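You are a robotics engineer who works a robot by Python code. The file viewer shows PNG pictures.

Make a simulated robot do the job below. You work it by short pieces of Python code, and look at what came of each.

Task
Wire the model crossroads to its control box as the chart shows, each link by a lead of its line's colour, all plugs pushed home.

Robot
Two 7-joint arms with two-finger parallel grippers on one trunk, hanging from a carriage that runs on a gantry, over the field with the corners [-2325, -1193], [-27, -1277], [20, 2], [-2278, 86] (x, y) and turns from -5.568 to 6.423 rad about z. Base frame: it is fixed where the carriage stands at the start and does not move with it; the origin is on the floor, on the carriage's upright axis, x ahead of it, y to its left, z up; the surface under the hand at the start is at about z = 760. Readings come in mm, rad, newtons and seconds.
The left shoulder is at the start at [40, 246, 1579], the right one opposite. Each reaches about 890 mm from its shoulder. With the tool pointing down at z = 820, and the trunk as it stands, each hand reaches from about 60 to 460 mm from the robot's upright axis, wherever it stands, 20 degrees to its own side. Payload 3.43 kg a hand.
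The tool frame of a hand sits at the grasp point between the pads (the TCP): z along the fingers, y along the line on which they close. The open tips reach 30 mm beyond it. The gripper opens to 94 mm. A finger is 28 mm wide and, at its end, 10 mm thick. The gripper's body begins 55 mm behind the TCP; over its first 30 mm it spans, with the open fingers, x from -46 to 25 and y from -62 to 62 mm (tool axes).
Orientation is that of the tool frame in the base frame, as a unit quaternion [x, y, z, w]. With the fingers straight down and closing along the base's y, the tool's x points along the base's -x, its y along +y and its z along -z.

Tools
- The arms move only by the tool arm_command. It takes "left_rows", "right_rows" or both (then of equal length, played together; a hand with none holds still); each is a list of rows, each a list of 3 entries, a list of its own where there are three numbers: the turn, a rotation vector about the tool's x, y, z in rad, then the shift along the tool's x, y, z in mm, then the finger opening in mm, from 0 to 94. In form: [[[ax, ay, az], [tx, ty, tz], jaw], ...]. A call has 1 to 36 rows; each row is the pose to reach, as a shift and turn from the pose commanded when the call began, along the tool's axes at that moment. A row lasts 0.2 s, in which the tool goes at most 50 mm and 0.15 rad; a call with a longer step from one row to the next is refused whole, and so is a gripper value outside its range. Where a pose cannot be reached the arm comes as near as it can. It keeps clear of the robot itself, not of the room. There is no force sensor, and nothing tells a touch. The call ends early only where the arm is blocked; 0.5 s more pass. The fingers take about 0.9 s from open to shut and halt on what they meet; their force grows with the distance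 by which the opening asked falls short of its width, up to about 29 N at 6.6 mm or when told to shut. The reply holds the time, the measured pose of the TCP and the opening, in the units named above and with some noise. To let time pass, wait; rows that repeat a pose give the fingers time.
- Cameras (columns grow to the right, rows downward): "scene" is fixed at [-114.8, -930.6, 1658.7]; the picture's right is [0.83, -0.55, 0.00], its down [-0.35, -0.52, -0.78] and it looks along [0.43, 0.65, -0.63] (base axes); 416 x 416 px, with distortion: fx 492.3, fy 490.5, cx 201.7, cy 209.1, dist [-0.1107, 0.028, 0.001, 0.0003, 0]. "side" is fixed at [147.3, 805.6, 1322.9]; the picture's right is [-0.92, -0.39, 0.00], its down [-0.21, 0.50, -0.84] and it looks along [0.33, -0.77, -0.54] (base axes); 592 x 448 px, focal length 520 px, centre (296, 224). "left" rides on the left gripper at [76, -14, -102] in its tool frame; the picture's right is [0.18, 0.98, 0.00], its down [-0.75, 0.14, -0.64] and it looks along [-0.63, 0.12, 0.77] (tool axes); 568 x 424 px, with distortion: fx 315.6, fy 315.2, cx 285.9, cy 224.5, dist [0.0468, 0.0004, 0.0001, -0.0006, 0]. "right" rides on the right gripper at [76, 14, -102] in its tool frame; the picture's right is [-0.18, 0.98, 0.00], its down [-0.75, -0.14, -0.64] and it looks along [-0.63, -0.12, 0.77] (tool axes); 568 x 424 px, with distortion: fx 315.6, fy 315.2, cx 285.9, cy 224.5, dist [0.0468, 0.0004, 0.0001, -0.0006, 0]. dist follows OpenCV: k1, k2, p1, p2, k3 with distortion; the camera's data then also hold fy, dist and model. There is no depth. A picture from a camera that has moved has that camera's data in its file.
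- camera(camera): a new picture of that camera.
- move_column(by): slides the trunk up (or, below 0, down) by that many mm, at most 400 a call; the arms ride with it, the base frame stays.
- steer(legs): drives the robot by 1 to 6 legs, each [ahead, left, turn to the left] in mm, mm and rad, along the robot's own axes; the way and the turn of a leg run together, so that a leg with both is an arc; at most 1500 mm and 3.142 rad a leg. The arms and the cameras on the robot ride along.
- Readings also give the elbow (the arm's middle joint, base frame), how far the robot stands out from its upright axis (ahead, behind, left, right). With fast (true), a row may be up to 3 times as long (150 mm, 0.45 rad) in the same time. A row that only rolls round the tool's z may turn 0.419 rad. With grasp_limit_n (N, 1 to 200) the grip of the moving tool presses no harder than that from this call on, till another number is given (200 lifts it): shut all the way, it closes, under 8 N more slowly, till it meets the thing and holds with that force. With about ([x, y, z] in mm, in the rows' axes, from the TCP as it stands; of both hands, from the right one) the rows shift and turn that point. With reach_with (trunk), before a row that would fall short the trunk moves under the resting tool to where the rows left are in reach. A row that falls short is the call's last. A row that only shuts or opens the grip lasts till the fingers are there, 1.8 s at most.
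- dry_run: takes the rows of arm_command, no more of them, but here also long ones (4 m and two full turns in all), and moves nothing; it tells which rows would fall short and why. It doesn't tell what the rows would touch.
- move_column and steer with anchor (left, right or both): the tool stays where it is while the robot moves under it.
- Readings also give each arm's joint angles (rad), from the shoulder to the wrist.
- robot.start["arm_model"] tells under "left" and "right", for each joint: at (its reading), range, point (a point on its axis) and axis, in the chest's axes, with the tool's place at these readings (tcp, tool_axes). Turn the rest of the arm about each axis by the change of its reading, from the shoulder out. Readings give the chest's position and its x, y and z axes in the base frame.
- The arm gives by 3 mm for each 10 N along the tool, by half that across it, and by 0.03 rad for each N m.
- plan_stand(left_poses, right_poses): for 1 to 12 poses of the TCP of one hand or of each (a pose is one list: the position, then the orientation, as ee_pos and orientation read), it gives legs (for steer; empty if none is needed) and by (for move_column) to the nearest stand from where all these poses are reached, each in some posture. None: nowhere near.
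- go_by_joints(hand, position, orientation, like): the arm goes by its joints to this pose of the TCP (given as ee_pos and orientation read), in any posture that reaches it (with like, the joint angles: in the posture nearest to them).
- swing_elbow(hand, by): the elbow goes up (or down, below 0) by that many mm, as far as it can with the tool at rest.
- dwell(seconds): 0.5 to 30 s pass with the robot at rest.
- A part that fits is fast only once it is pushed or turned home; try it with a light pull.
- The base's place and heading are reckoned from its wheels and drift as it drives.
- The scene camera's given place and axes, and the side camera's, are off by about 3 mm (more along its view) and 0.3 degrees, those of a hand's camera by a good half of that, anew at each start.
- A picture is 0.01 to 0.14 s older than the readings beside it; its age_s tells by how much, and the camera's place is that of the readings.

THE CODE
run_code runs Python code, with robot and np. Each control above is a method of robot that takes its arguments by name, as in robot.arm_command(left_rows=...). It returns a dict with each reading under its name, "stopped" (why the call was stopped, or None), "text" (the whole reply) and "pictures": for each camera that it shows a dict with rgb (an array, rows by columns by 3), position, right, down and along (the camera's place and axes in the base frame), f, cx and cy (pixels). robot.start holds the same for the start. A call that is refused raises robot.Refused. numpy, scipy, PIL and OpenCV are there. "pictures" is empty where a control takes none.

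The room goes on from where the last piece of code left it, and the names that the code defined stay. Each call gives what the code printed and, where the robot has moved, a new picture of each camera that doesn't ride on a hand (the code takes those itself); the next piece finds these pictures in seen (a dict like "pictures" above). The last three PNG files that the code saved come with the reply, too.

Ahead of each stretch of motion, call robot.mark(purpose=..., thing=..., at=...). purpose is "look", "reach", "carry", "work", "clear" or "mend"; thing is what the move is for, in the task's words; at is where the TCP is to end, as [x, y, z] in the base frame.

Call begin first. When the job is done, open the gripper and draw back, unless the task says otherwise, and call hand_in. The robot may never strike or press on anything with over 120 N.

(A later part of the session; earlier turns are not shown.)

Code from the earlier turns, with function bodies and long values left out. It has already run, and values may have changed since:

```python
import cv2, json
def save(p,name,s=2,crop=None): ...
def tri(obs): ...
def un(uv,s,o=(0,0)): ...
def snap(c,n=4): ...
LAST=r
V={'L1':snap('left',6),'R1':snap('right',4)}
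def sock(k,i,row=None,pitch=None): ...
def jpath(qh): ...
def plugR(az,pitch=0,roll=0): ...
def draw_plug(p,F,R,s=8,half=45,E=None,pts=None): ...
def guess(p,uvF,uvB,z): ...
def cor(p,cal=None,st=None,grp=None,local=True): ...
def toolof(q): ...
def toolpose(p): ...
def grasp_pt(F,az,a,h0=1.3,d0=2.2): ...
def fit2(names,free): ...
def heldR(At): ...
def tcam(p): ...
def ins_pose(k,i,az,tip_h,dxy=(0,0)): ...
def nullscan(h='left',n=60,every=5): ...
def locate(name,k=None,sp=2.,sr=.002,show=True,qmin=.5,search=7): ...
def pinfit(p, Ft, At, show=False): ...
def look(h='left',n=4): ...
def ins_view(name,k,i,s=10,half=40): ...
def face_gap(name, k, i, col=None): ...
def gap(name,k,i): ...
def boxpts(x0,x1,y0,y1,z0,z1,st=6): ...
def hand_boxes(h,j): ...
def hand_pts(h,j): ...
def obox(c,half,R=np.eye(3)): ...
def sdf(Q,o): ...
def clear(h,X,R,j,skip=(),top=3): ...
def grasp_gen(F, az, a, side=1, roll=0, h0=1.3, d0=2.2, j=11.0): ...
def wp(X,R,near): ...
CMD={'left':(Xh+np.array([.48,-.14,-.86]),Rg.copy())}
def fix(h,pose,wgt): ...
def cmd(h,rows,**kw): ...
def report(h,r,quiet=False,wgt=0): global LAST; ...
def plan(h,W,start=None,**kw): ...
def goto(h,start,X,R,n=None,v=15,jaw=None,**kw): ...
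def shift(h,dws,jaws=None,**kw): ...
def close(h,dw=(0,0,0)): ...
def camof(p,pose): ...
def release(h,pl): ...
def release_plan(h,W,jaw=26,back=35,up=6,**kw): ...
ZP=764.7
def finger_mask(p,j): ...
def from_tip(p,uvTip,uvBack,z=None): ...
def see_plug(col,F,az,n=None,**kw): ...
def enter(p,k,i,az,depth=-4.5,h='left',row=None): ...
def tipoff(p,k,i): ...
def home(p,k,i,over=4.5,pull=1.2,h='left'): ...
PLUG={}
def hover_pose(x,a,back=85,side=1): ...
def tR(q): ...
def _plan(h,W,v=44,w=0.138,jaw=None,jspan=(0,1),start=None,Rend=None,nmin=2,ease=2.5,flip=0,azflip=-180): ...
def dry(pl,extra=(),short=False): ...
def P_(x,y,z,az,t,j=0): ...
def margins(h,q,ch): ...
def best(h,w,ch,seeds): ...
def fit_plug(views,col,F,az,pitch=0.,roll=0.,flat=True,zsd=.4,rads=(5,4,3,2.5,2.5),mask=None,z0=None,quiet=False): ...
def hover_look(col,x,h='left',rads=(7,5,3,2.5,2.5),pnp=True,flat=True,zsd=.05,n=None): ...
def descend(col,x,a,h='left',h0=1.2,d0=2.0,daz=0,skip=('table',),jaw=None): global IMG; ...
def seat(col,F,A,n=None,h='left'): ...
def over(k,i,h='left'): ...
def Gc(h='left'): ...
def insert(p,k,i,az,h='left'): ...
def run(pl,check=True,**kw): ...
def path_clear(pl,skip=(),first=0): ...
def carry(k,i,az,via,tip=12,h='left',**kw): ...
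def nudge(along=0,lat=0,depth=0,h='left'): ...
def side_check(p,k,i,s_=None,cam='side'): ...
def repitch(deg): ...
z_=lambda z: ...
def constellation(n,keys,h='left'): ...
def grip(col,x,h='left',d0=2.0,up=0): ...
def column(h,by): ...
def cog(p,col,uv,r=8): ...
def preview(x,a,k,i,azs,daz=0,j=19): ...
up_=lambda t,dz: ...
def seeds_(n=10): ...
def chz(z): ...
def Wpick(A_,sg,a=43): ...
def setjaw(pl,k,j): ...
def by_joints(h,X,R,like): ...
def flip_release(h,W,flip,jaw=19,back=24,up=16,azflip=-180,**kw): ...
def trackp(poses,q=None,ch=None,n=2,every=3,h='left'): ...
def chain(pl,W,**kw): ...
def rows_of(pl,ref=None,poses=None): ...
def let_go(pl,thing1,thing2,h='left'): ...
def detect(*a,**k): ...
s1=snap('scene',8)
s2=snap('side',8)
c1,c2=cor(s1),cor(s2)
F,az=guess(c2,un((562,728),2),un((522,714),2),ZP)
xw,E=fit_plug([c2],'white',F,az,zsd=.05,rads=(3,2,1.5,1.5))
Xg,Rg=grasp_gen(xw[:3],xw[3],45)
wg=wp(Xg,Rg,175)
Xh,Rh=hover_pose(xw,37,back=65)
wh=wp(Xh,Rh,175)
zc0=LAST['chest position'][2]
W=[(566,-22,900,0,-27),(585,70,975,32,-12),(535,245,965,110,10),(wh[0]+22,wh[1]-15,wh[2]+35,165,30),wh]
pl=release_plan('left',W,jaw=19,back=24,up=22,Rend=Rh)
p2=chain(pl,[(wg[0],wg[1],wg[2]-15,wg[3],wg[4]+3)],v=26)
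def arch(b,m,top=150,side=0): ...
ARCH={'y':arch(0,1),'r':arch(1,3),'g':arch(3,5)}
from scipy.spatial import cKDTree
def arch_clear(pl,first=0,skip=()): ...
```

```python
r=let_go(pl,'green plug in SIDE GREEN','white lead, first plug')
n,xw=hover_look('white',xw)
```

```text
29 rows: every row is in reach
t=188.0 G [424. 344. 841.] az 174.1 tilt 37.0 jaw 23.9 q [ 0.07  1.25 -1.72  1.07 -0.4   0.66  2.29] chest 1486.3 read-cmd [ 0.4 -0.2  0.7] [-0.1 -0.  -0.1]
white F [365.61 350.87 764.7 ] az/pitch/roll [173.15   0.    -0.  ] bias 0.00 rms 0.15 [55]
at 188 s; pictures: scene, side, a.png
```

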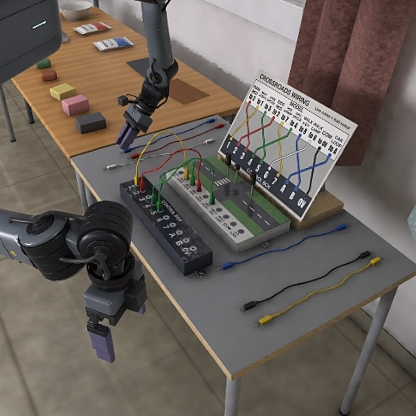

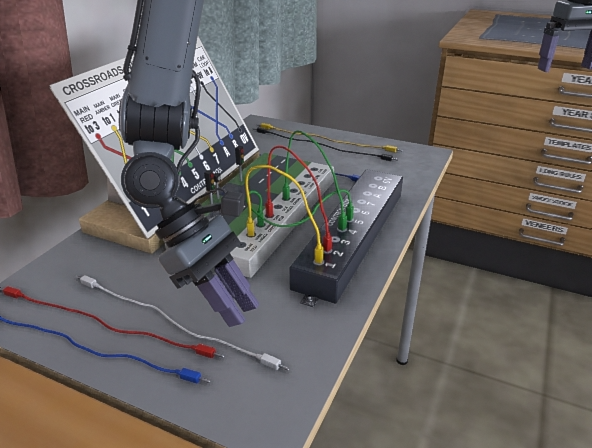

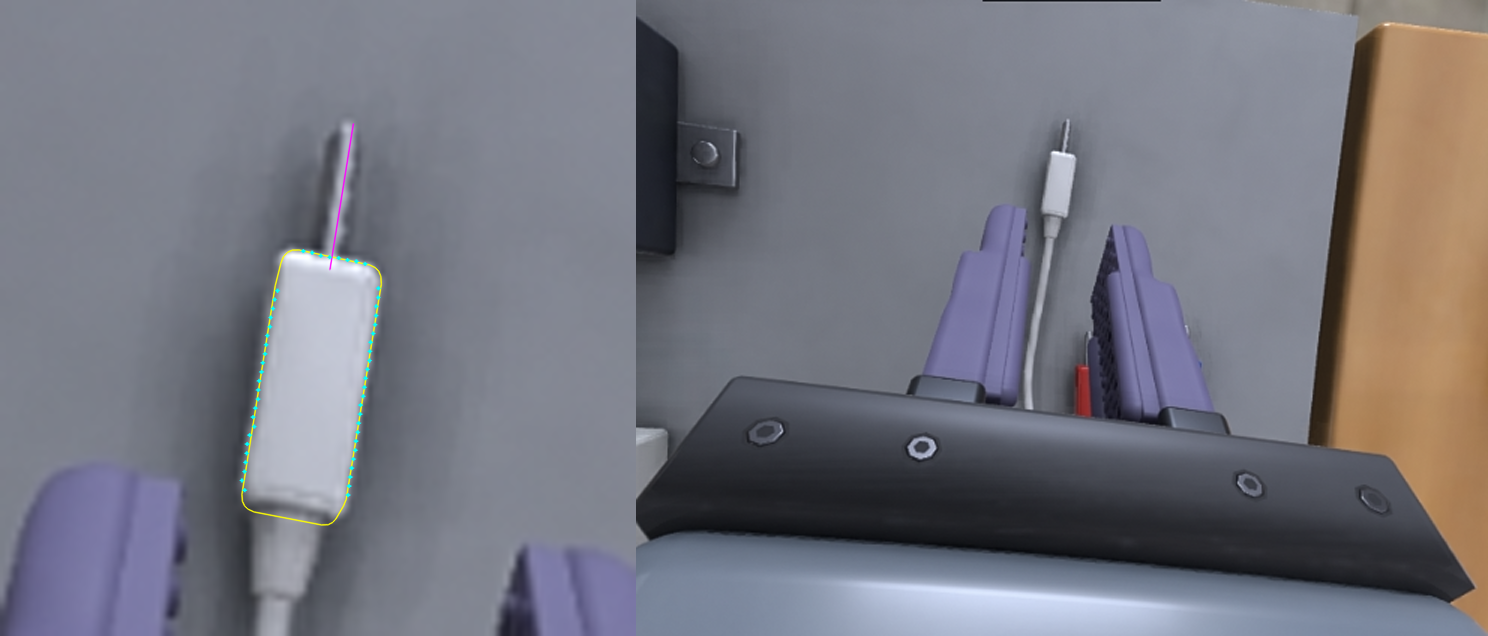

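```python
xw=descend('white',xw,45)
```

```text
clearance [(103.1, 'model', 5), (105.7, 'box', 5), (110.5, 'wood', 5)]
6 rows: every row is in reach
t=189.7 G [384. 348. 775.] az 173.1 tilt 45.0 jaw 23.9 q [ 0.05  0.85 -1.85  0.51 -0.44  0.96  2.27] chest 1486.3 read-cmd [-0.5 -0.4 -2.3] [-0. -0. -0.]
white F [364.38 352.5  764.7 ] az/pitch/roll [171.18   0.     0.  ] bias 0.16 rms 0.42 [74]
in tool F [ 5.65  1.49 43.14] A [0.71 0.03 0.71]
at 190 s; pictures: scene, side, a.png
```

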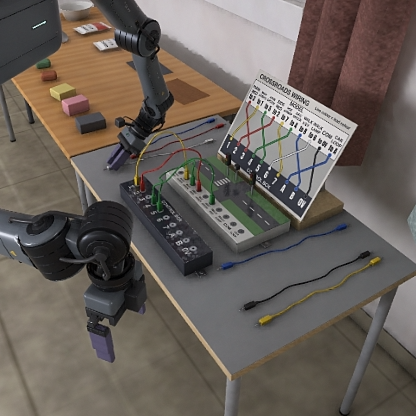

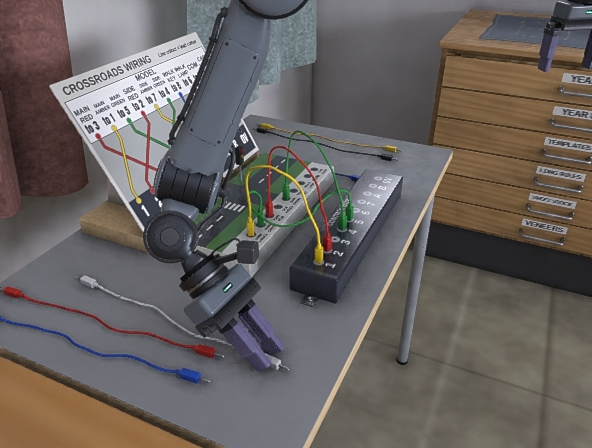

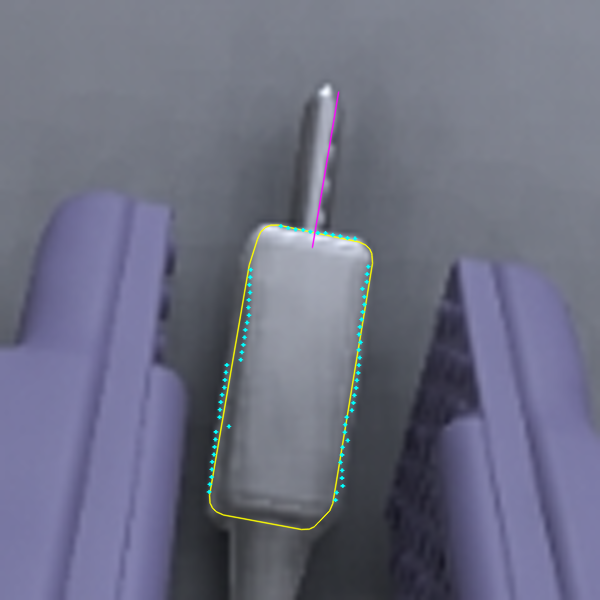

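```python
CMD['left']=(CMD['left'][0]+[0,0,-.8],CMD['left'][1])
xw=np.r_[364.9,351.9,ZP,173.0,0,0]
n=grip('white',xw,up=.8)
```

```text
t=190.3 G [383. 350. 776.] az 173.2 tilt 45.0 jaw 10.6 q [ 0.04  0.86 -1.84  0.52 -0.44  0.95  2.27] chest 1486.3 read-cmd [-0.7  0.2 -1.2] [ 0.  -0.   0.1]
seat [-0.74 -0.09 -0.  ] {'F': array([ 4.15, -0.09, 41.63]), 'A': array([ 0.71, -0.  ,  0.71]), 'col': 'white'} tip corner behind face 1.3
at 190 s; pictures: scene, side, a.png
```

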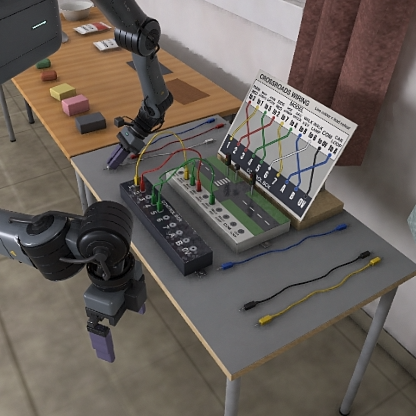

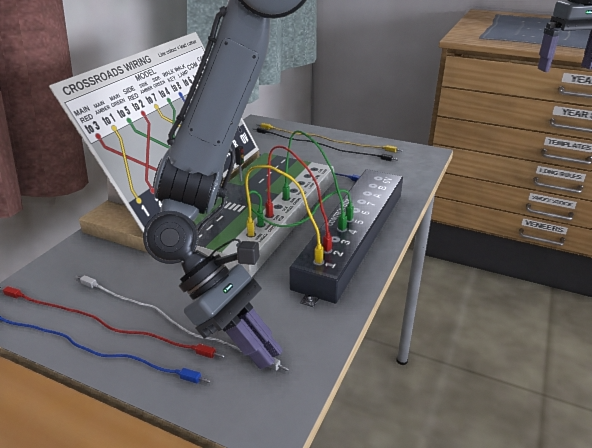

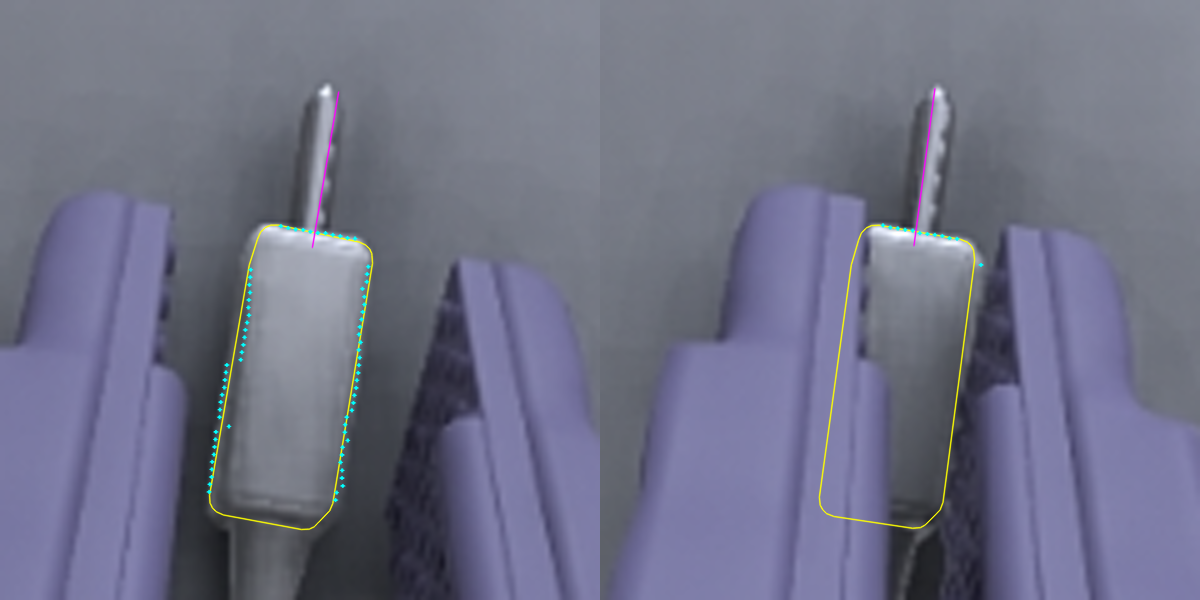

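```python
Xi,Ri,wi=ins_pose('B',5,170,12)
robot.mark(purpose='carry',thing='white lead to control box socket 6',at=[float(a) for a in Xi])
W=[(440,342,1020,173,15),(500,320,1130,175,-25),(512,220,1180,175,-40),(512,60,1188,175,-42),(530,-115,1155,168,-43)]
ex=[P_(520,-95,1082,162,-44),P_(455,-60,1025,164,-45),P_(385,-25,930,168,-45),P_(361,-17,850,170,-45),P_(361,-17,821,170,-45)]
for dz in (110,):
    pl=plan('left',[(a,b,c-dz,d,e) for a,b,c,d,e in W],v=34);ok=dry(pl,[up_(e_,-dz) for e_ in ex])
if ok:
    column('left',110);pl=plan('left',W,v=34);path_clear(pl)
    if dry(pl,ex):run(pl,check=False)
s1=snap('scene',4);s2=snap('side',4);save(s1['rgb'],'a.png',2.4);save(s2['rgb'],'b.png',2)
```

```text
26 rows: short: row 19, 20 (row 19: joint 3, 5 at its end (1 is at the shoulder); short by 22.0 mm and 0.017 rad; another posture of the arm reaches the last pose)
at 190 s; pictures: scene, side, a.png, b.png
```

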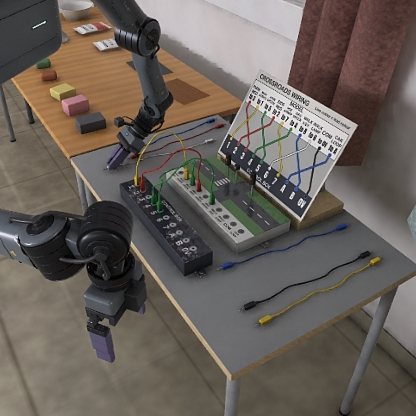

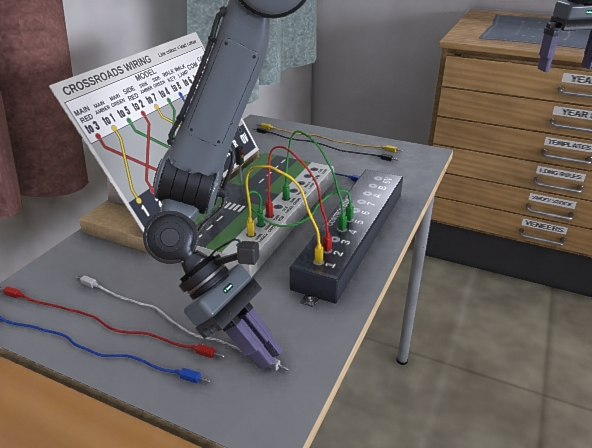

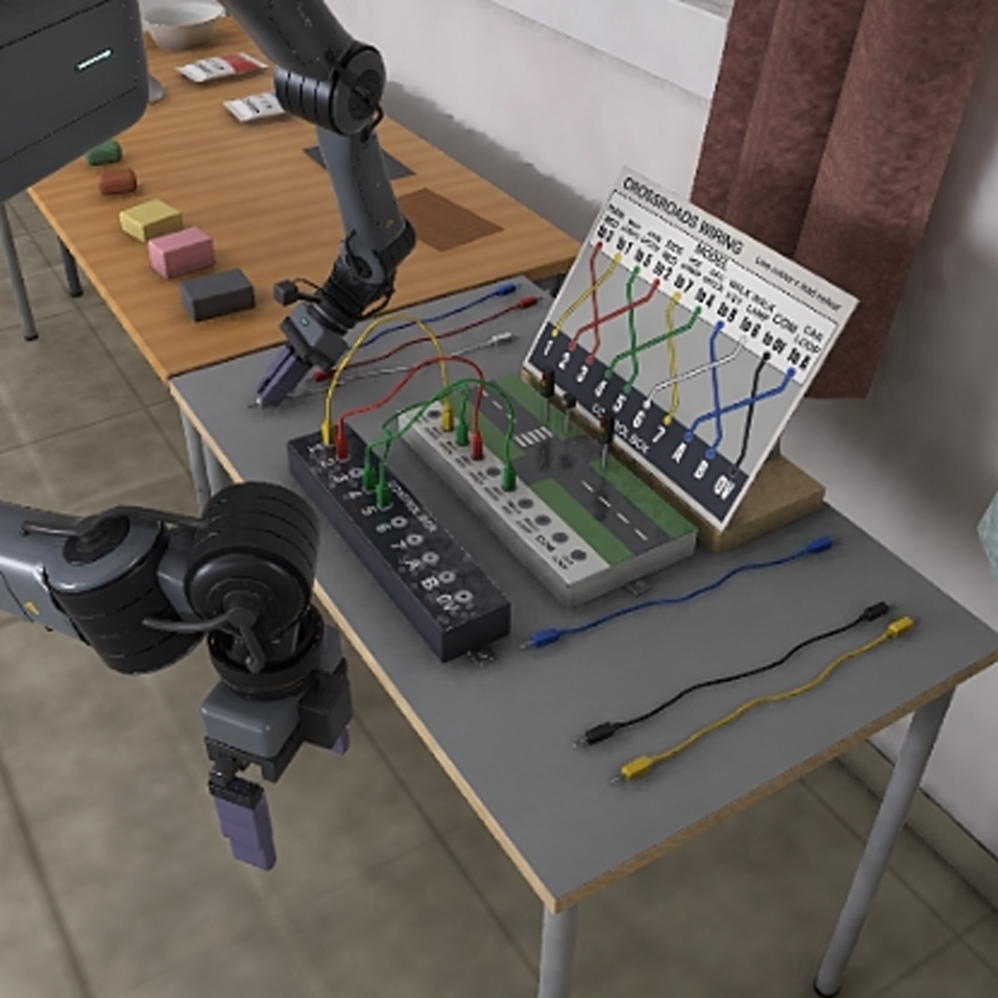

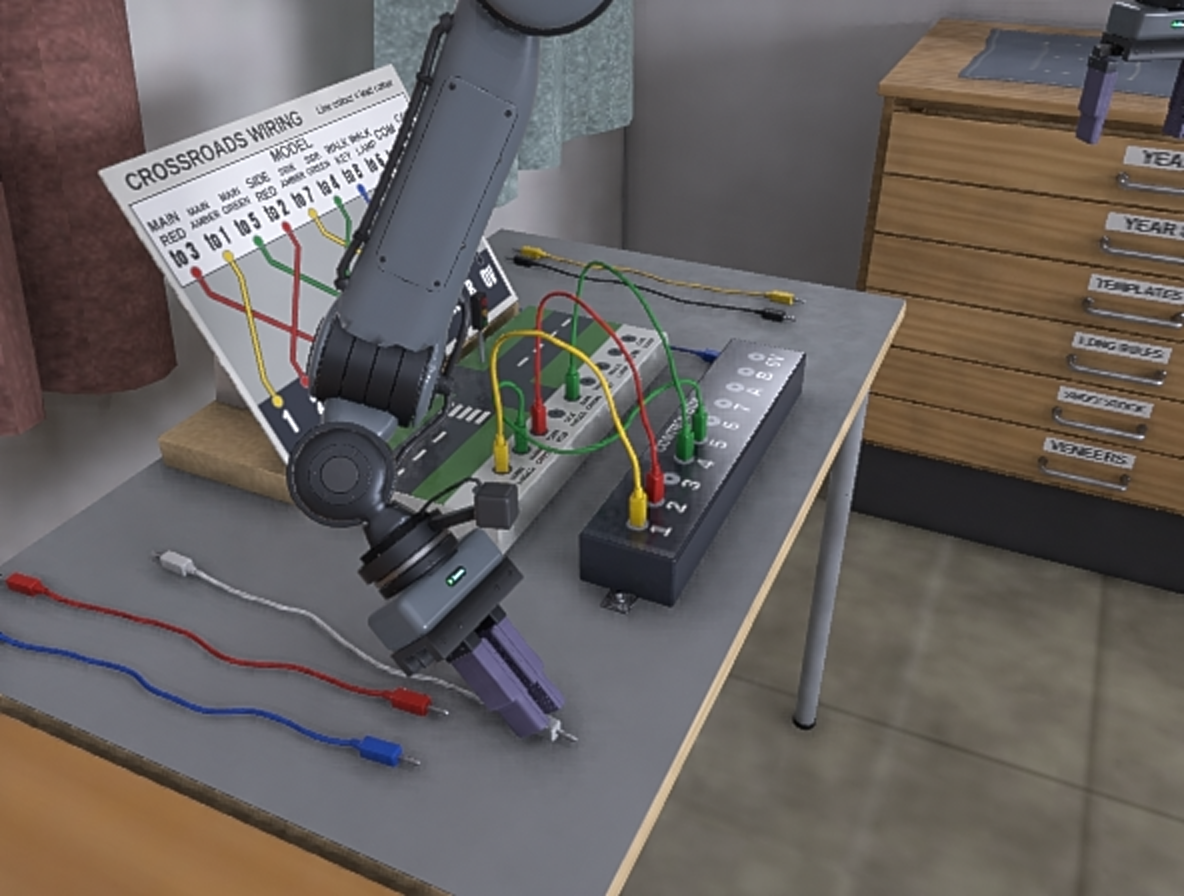

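```python
for dz in (110,135):
  for t,azm,x_ in ((-30,175,515),(-20,175,520),(-30,160,520),(-30,190,515),(-42,160,525)):
    W=[(440,342,1020,173,15),(500,320,1130,175,-15),(x_,220,1178,(175+azm)/2,t),(x_,60,1185,azm,t),(530,-115,1155,165,(t-43)/2)]
    pl=plan('left',[(a,b,c-dz,d,e) for a,b,c,d,e in W],v=34);print(dz,t,azm,end=' ');ok=dry(pl,[up_(e_,-dz) for e_ in ex])
```

```text
110 -30 175 24 rows: short: row 20, 26, 27 (row 20: joint 7 at its end (1 is at the shoulder); short by 13.0 mm and 0.017 rad; another posture of the arm reaches the last pose)
110 -20 175 25 rows: short: row 21, 22 (row 21: joint 7 at its end (1 is at the shoulder); short by 29.0 mm and 0.035 rad; another posture of the arm reaches the last pose)
110 -30 160 24 rows: short: row 26, 27 (row 26: joint 3, 5 at its end (1 is at the shoulder); short by 35.0 mm and 0.017 rad; another posture of the arm reaches the last pose)
110 -30 190 24 rows: short: row 17, 18, 19, 20, 21, 22, 23, 24, 25, 26, 27 (row 17: joint 4, 7 at its end (1 is at the shoulder); short by 17.0 mm and 0.017 rad; another posture of the arm reaches the last pose)
110 -42 160 25 rows: every row is in reach
135 -30 175 24 rows: every row is in reach
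135 -20 175 24 rows: every row is in reach
135 -30 160 24 rows: every row is in reach
135 -30 190 24 rows: short: row 18, 19, 20, 21, 22, 23, 24 (row 18: joint 3, 7 at its end (1 is at the shoulder); short by 25.0 mm and 0.017 rad; another posture of the arm reaches the last pose)
135 -42 160 25 rows: every row is in reach
at 190 s; pictures: scene, side
```

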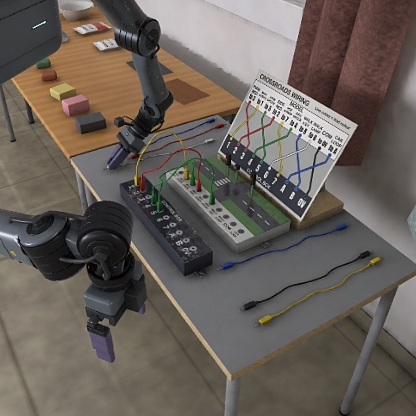

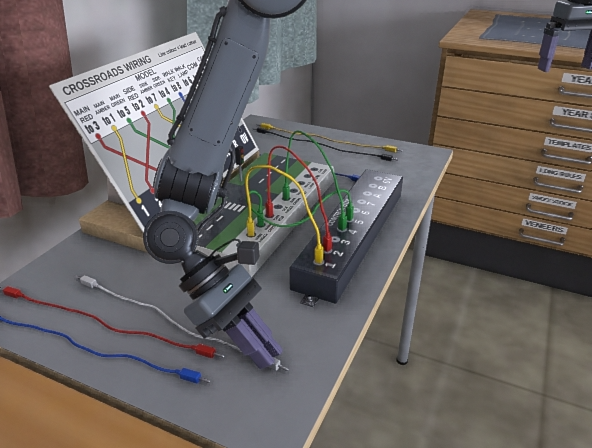

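```python
dz=135
W=[(440,342,1020,173,15),(500,320,1130,172,-18),(522,220,1178,165,-36),(525,60,1185,160,-40),(535,-112,1155,160,-42)]
pl=plan('left',[(a,b,c-dz,d,e) for a,b,c,d,e in W],v=34)
Wn=[(520,-95,1082,160,-44),(455,-60,1025,163,-45),(385,-25,930,168,-45),(361,-17,850,170,-45),(361,-17,812,170,-45)]
ok=dry(chain(pl,[(a,b,c-dz,d,e) for a,b,c,d,e in Wn]))
if ok:
    robot.mark(purpose='carry',thing='white lead to control box socket 6',at=[float(a) for a in Xi])
    column('left',dz);pl=plan('left',W,v=34);path_clear(pl)
    if dry(pl,ex):run(pl,check=False)
s1=snap('scene',4);s2=snap('side',4);save(s1['rgb'],'a.png',2.4);save(s2['rgb'],'b.png',2)
```

```text
37 rows: every row is in reach
chest moved 137.4
t=192.5 G [384. 348. 911.] az 173.3 tilt 44.8 jaw 10.6 q [ 0.04  0.84 -1.84  0.49 -0.45  0.96  2.26] chest 1623.7 read-cmd [ 0.7 -1.2 -1.4] [-0.1 -0.2  0.1]
clearance [(142.0, 'table', 0), (170.7, 'box', 0), (179.4, 'B0c', 0), (239.8, 'B0', 4)]
24 rows: every row is in reach
t=197.7 G [ 536. -114. 1155.] az 159.9 tilt -41.8 jaw 10.6 q [ 0.16  1.26 -1.25  2.19  0.61 -1.24  1.45] chest 1622.4 read-cmd [ 1.4 -2.1 -0.2] [-0.3  0.3 -0.1]
at 198 s; pictures: scene, side, a.png, b.png
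```

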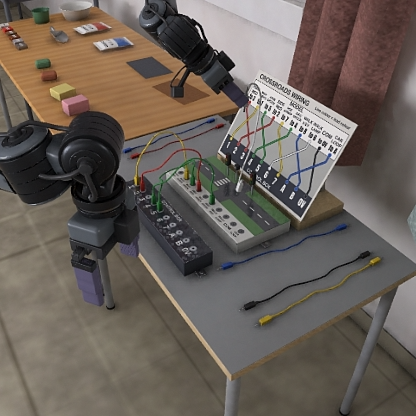

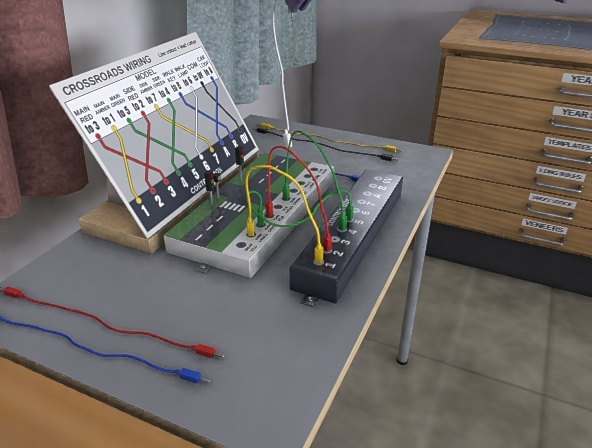

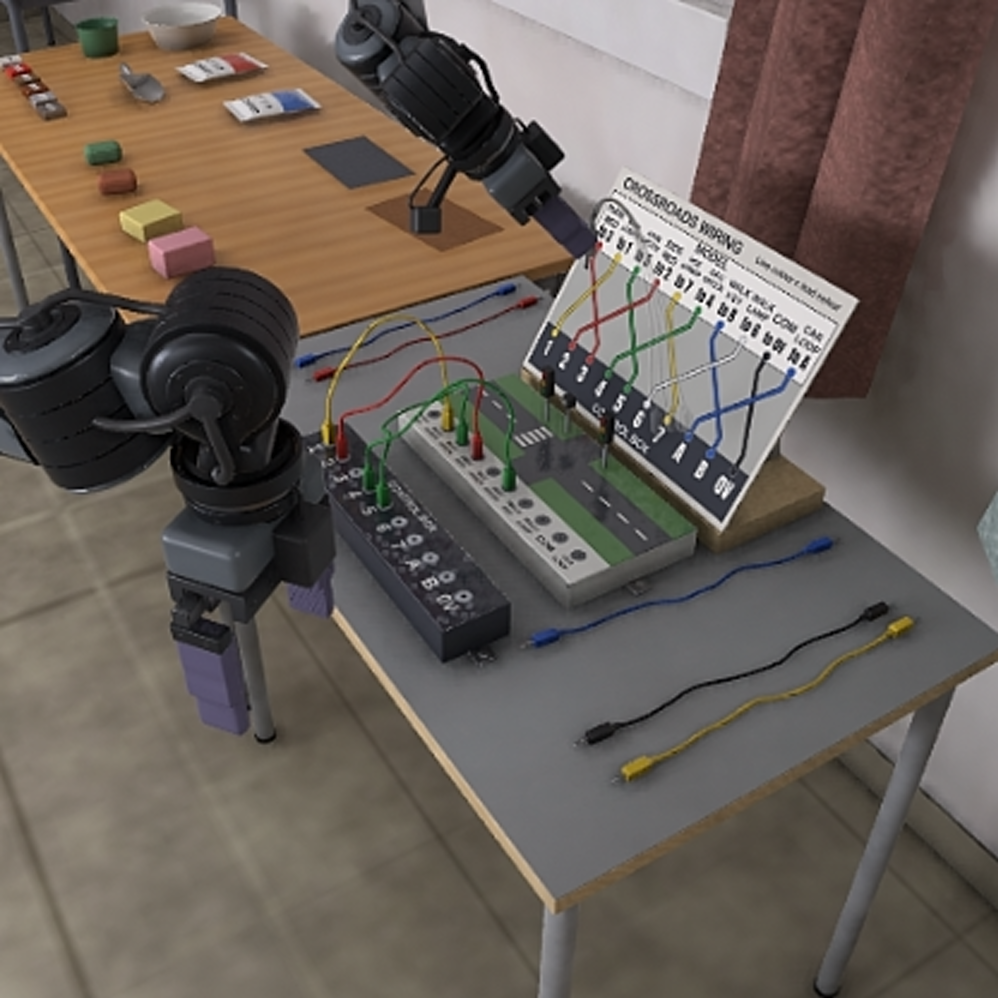

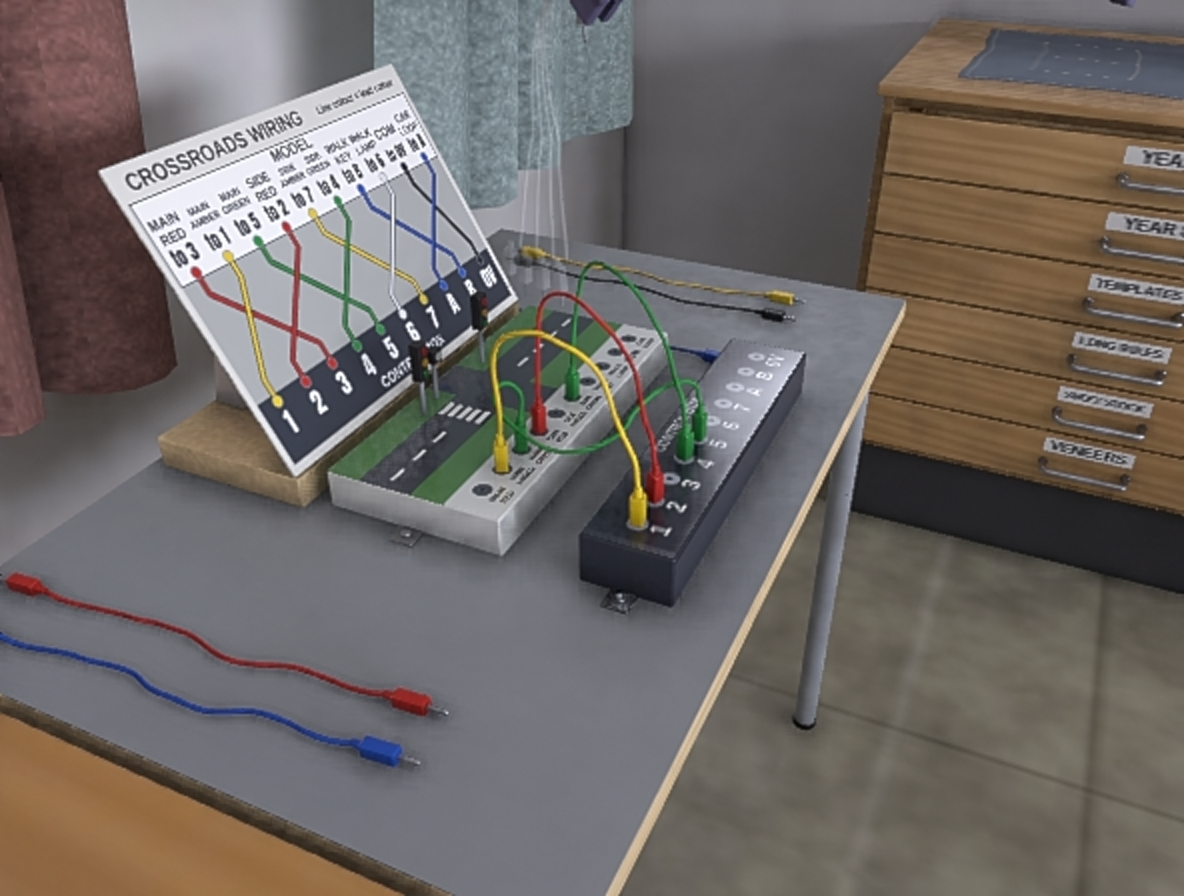

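```python
import time
time.sleep(2.0)
ims=[]
for i in range(4):
    s1=snap('scene',1);s2=snap('side',1);ims.append(np.vstack([s1['rgb'][150:230,225:305],s2['rgb'][100:180,240:320]]))
save(np.hstack(ims),'a.png',4)
```

```text
at 203 s; pictures: a.png
```

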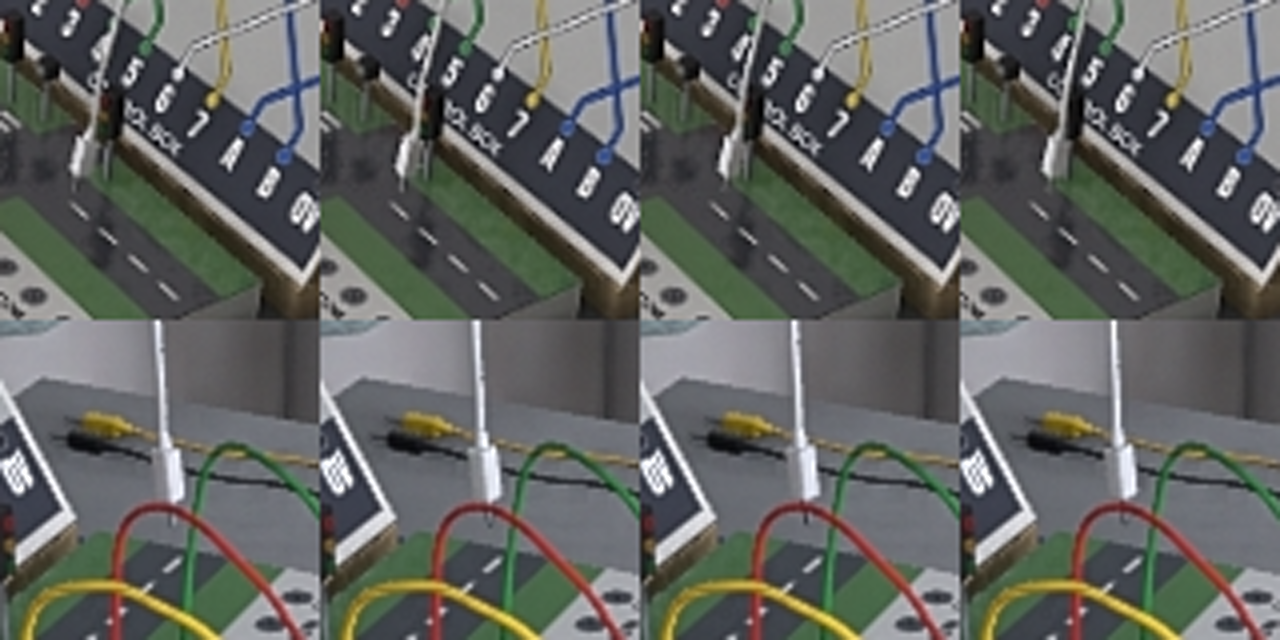

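```python
def bright_blob(im,bg,box):
    x0,y0,x1,y1=box;d=(im[y0:y1,x0:x1].astype(float).min(2)-bg[y0:y1,x0:x1]);d=cv2.blur(d,(5,7));j,i=np.unravel_index(d.argmax(),d.shape)
    w=np.clip(d[max(j-4,0):j+5,max(i-4,0):i+5]-d.max()*.6,0,None);yy,xx=np.mgrid[max(j-4,0):max(j-4,0)+w.shape[0],max(i-4,0):max(i-4,0)+w.shape[1]]
    return np.array([x0+(w*xx).sum()/w.sum(),y0+(w*yy).sum()/w.sum()])
seq=[]
for i in range(14):
    r1=robot.camera(camera='scene');r2=robot.camera(camera='side');seq.append((r1.get('clock'),r1['pictures']['scene'],r2['pictures']['side']))
print([s[0] for s in seq], r1.keys())
save(np.vstack([np.hstack([s[1]['rgb'][165:215,225:295] for s in seq[k:k+7]]) for k in(0,7)]+[np.hstack([s[2]['rgb'][115:165,240:310] for s in seq[k:k+7]]) for k in(0,7)]),'a.png',3)
```

```text
[None, None, None, None, None, None, None, None, None, None, None, None, None, None] dict_keys(['stopped', 'text', 'taken', 'pictures'])
at 205 s; pictures: a.png
```

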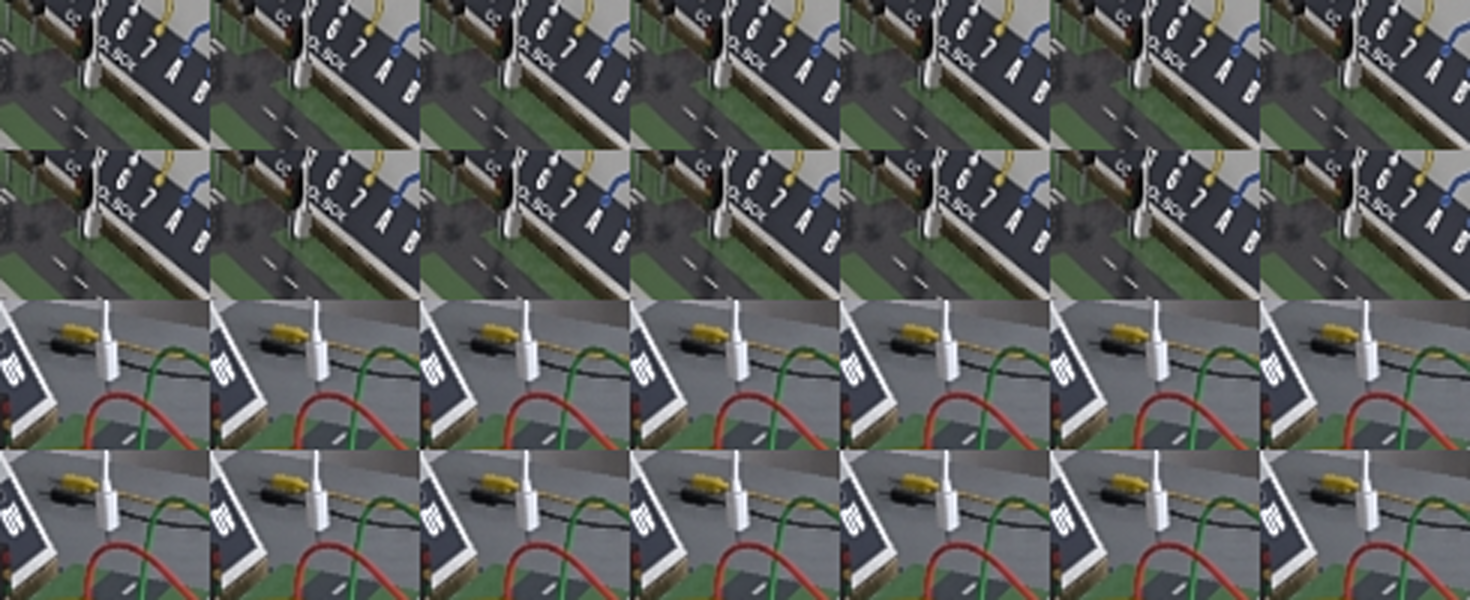

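```python
s1=snap('scene',2);s2=snap('side',2);c1,c2=cor(s1),cor(s2)
for a,b in (((239,187),(288,138)),((245.6,189),(282,138.3)),((255.5,189.3),(275.6,135)),((277,190),(262,131))):print(tri([(c1,np.array(a)),(c2,np.array(b))]))
print(r1['text'],r1['taken'],Gc())
```

```text
(array([ 550.32, -106.94,  891.78]), [array([-0. ,  0.1]), array([-0.1, -0.1])])
(array([ 567.08, -115.27,  884.32]), [array([ 0.1, -0.2]), array([0.2, 0.2])])
(array([ 588.89, -129.71,  882.84]), [array([ 0., -0.]), array([0., 0.])])
(array([ 637.74, -158.65,  875.38]), [array([-0.7,  0.9]), array([-0.9, -1.1])])
taken  [ 535.08 -112.13 1154.98]
at 205 s; pictures: none, as the robot has not moved
```

```python
n,p=carry('B',5,168,[(537,-136,1112,157,-43),(500,-110,1086,157,-44),(440,-68,1040,160,-45),(380,-30,938,166,-45)],v=30)
s1=snap('scene',4);s2=snap('side',4);save(np.hstack([cv2.resize(s2['rgb'][100:260,220:380],None,fx=5,fy=5,interpolation=cv2.INTER_CUBIC),cv2.resize(s1['rgb'][130:290,140:300],None,fx=5,fy=5,interpolation=cv2.INTER_CUBIC)]),'b.png',1);save(V[n]['rgb'],'c.png',2)
```

```text
at home [(9.1, 'B4c'), (9.6, 'B4'), (39.7, 'B3')]
clearance [(14.3, 'B4', 15), (17.3, 'B4c', 15), (29.9, 'box', 15), (70.8, 'B3c', 12)]
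16 rows: every row is in reach
t=209.1 G [360. -17. 857.] az 168.0 tilt -45.0 jaw 10.6 q [-0.23  0.3  -1.19  0.94  1.07 -0.61  1.34] chest 1624.7 read-cmd [-1.5  0.3  1.6] [ 0.1 -0.  -0. ]
L77 B2 B5 B6 B7 B8 B9  corr [0.19 0.52 0.03] [-0.02  0.    0.12] rms 0.04
pnp-cmd [-1.18  0.71  1.52]
tip - socket [-1.24  0.8  13.62] lean deg [0.02 0.04]
at 210 s; pictures: scene, side, a.png, b.png, c.png
```

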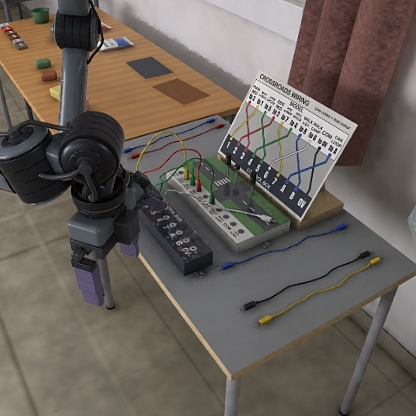

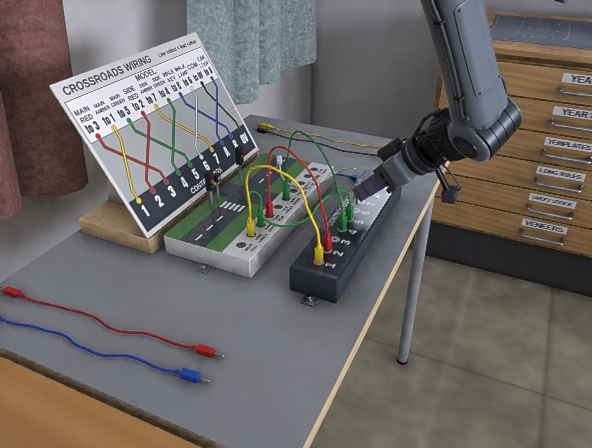

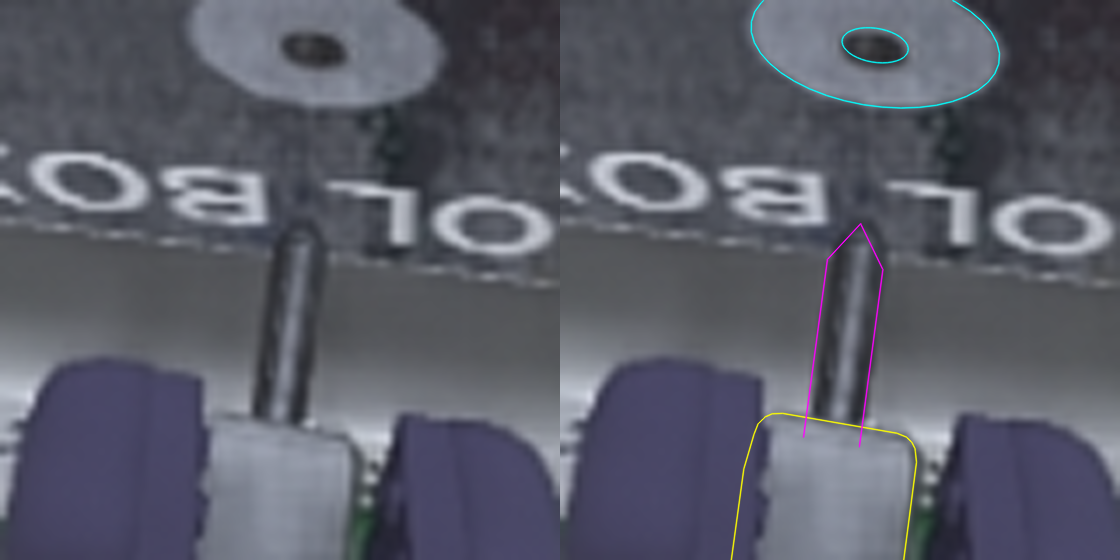

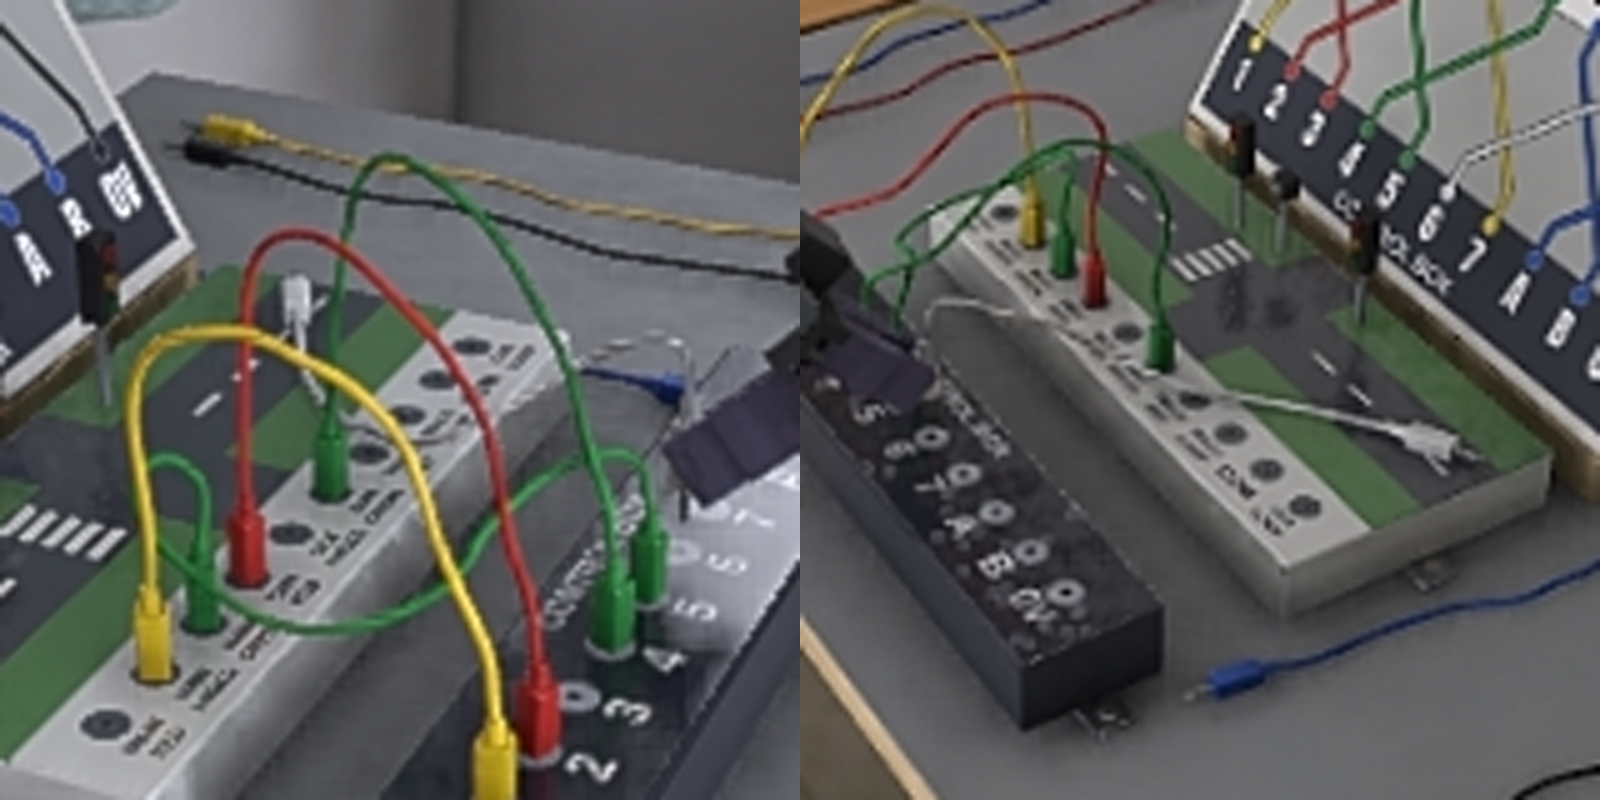

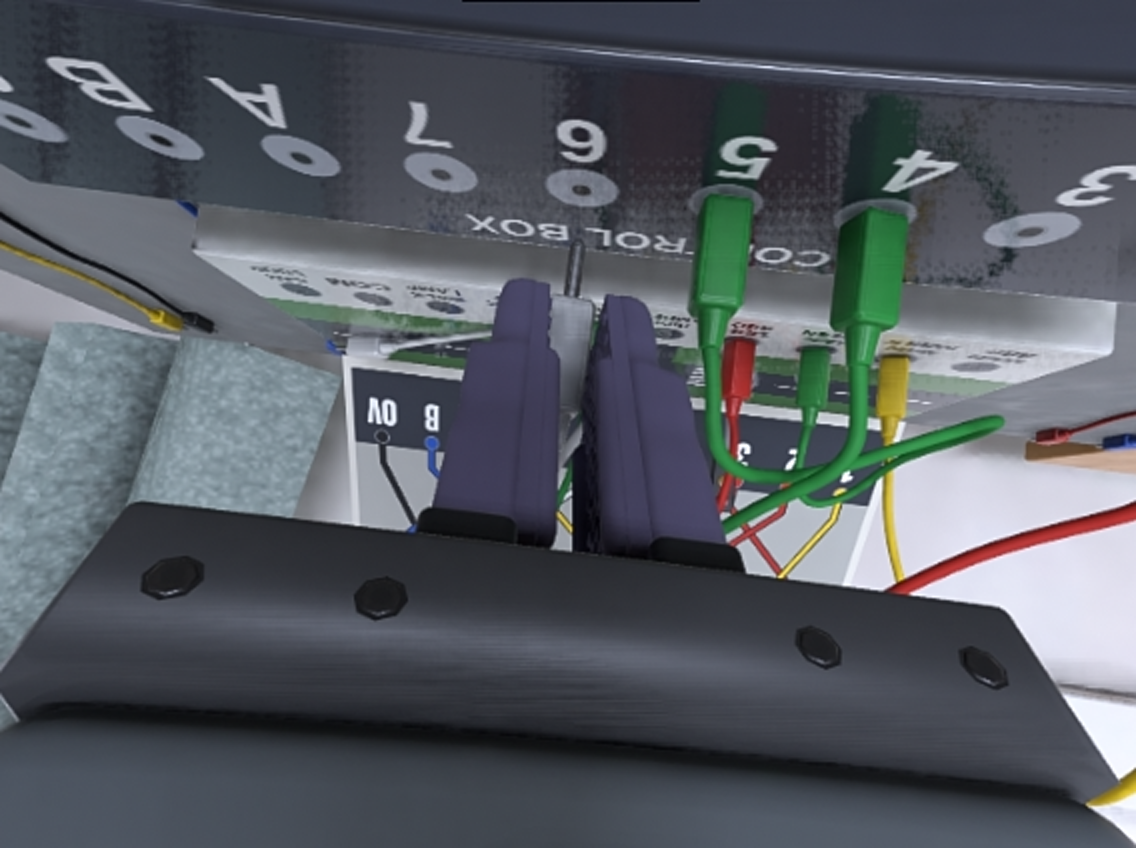

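```python
nudge(.15,0)
n,p=insert(p,'B',5,168)
```

```text
t=211.0 G [363. -18. 839.] az 168.0 tilt -45.1 jaw 10.6 q [-0.2   0.24 -1.17  0.79  1.02 -0.56  1.41] chest 1624.8 read-cmd [ 0.8 -0.7  0.2] [-0.  -0.1  0. ]
L78 B2 B5 B6 B7 B8  corr [-0.68  0.74  0.05] [ 0.08 -0.    0.05] rms 0.10
tip - socket [ 0.69 -0.29 -4.79] lean deg [0.1  0.06]
t=212.3 G [363. -18. 826.] az 168.3 tilt -45.7 jaw 10.6 q [-0.17  0.18 -1.16  0.65  0.99 -0.51  1.47] chest 1625.0 read-cmd [ 0.5 -0.9  3. ] [-0.  -0.7  0.3]
L79 B2 B6 B7 B8  corr [-1.45  1.03  1.46] [-0.06  0.    0.04] rms 0.05
tip - socket [  0.8   -0.43 -16.44] lean deg [ 0.7 -0.1]
profile -1.5:65,68,75 -1.2:68,71,79 -0.9:69,72,80 -0.6:66,69,77 -0.3:62,65,74 0.0:65,68,77 0.3:77,80,90 0.6:90,94,104 0.9:103,107,118 1.2:111,116,128 1.5:113,118,130 1.8:115,120,133
t=213.2 G [362. -17. 826.] az 168.0 tilt -44.8 jaw 10.6 q [-0.18  0.2  -1.16  0.7   0.98 -0.53  1.45] chest 1624.5 read-cmd [-0.7  0.1 -1.4] [0.2 0.2 0.1]
L80 B2 B6 B7 B8  corr [0.22 0.07 1.04] [ 0.01 -0.    0.05] rms 0.02
tip - socket [  0.56  -0.26 -16.32] lean deg [-0.18  0.16]
profile -1.5:65,68,76 -1.2:71,74,82 -0.9:73,76,84 -0.6:68,72,80 -0.3:63,67,75 0.0:63,66,75 0.3:73,76,86 0.6:89,93,103 0.9:102,106,117 1.2:112,117,129 1.5:117,122,134 1.8:117,122,136
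rose under the pull 0.12
at 213 s; pictures: scene, side, a.png
```

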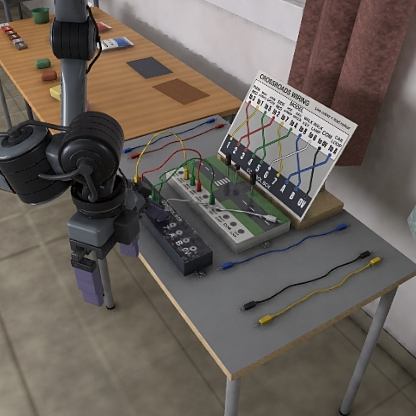

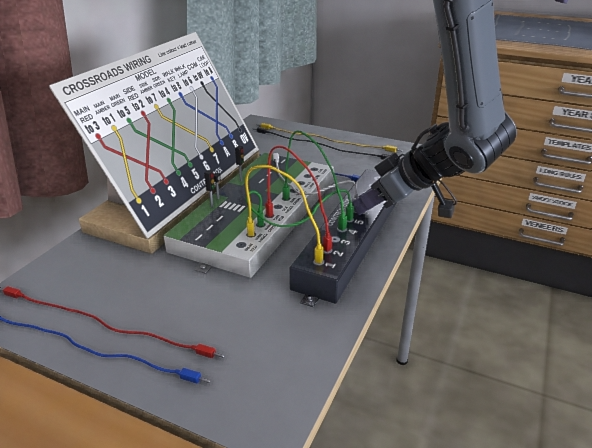

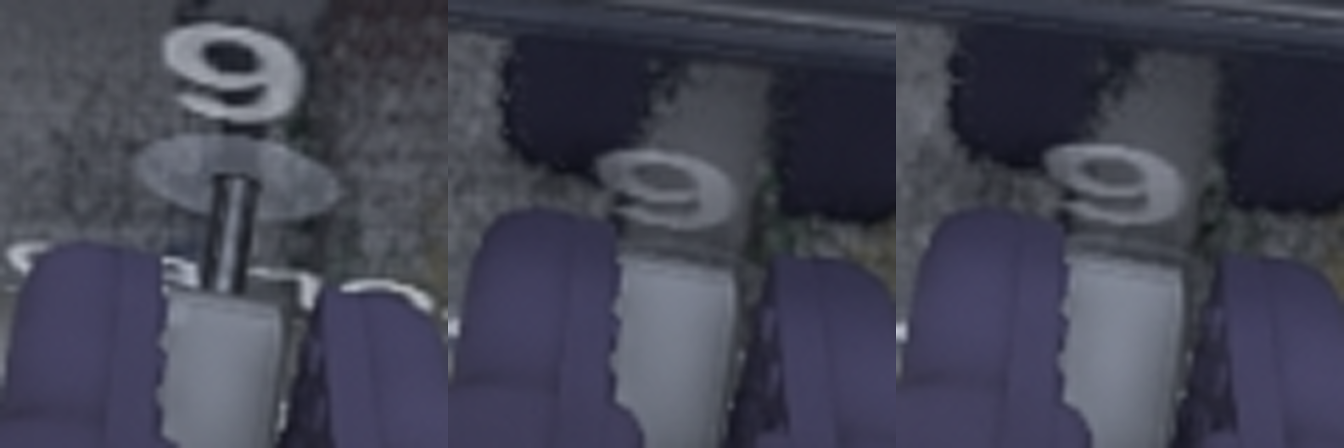

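```python
s1=snap('scene',8);s2=snap('side',8);c1,c2=cor(s1),cor(s2)
save(np.hstack([cv2.resize(s1['rgb'][190:240,235:295],None,fx=10,fy=10,interpolation=cv2.INTER_CUBIC),cv2.resize(s2['rgb'][135:185,250:310],None,fx=10,fy=10,interpolation=cv2.INTER_CUBIC)]),'a.png',1)
```

```text
at 213 s; pictures: a.png
```

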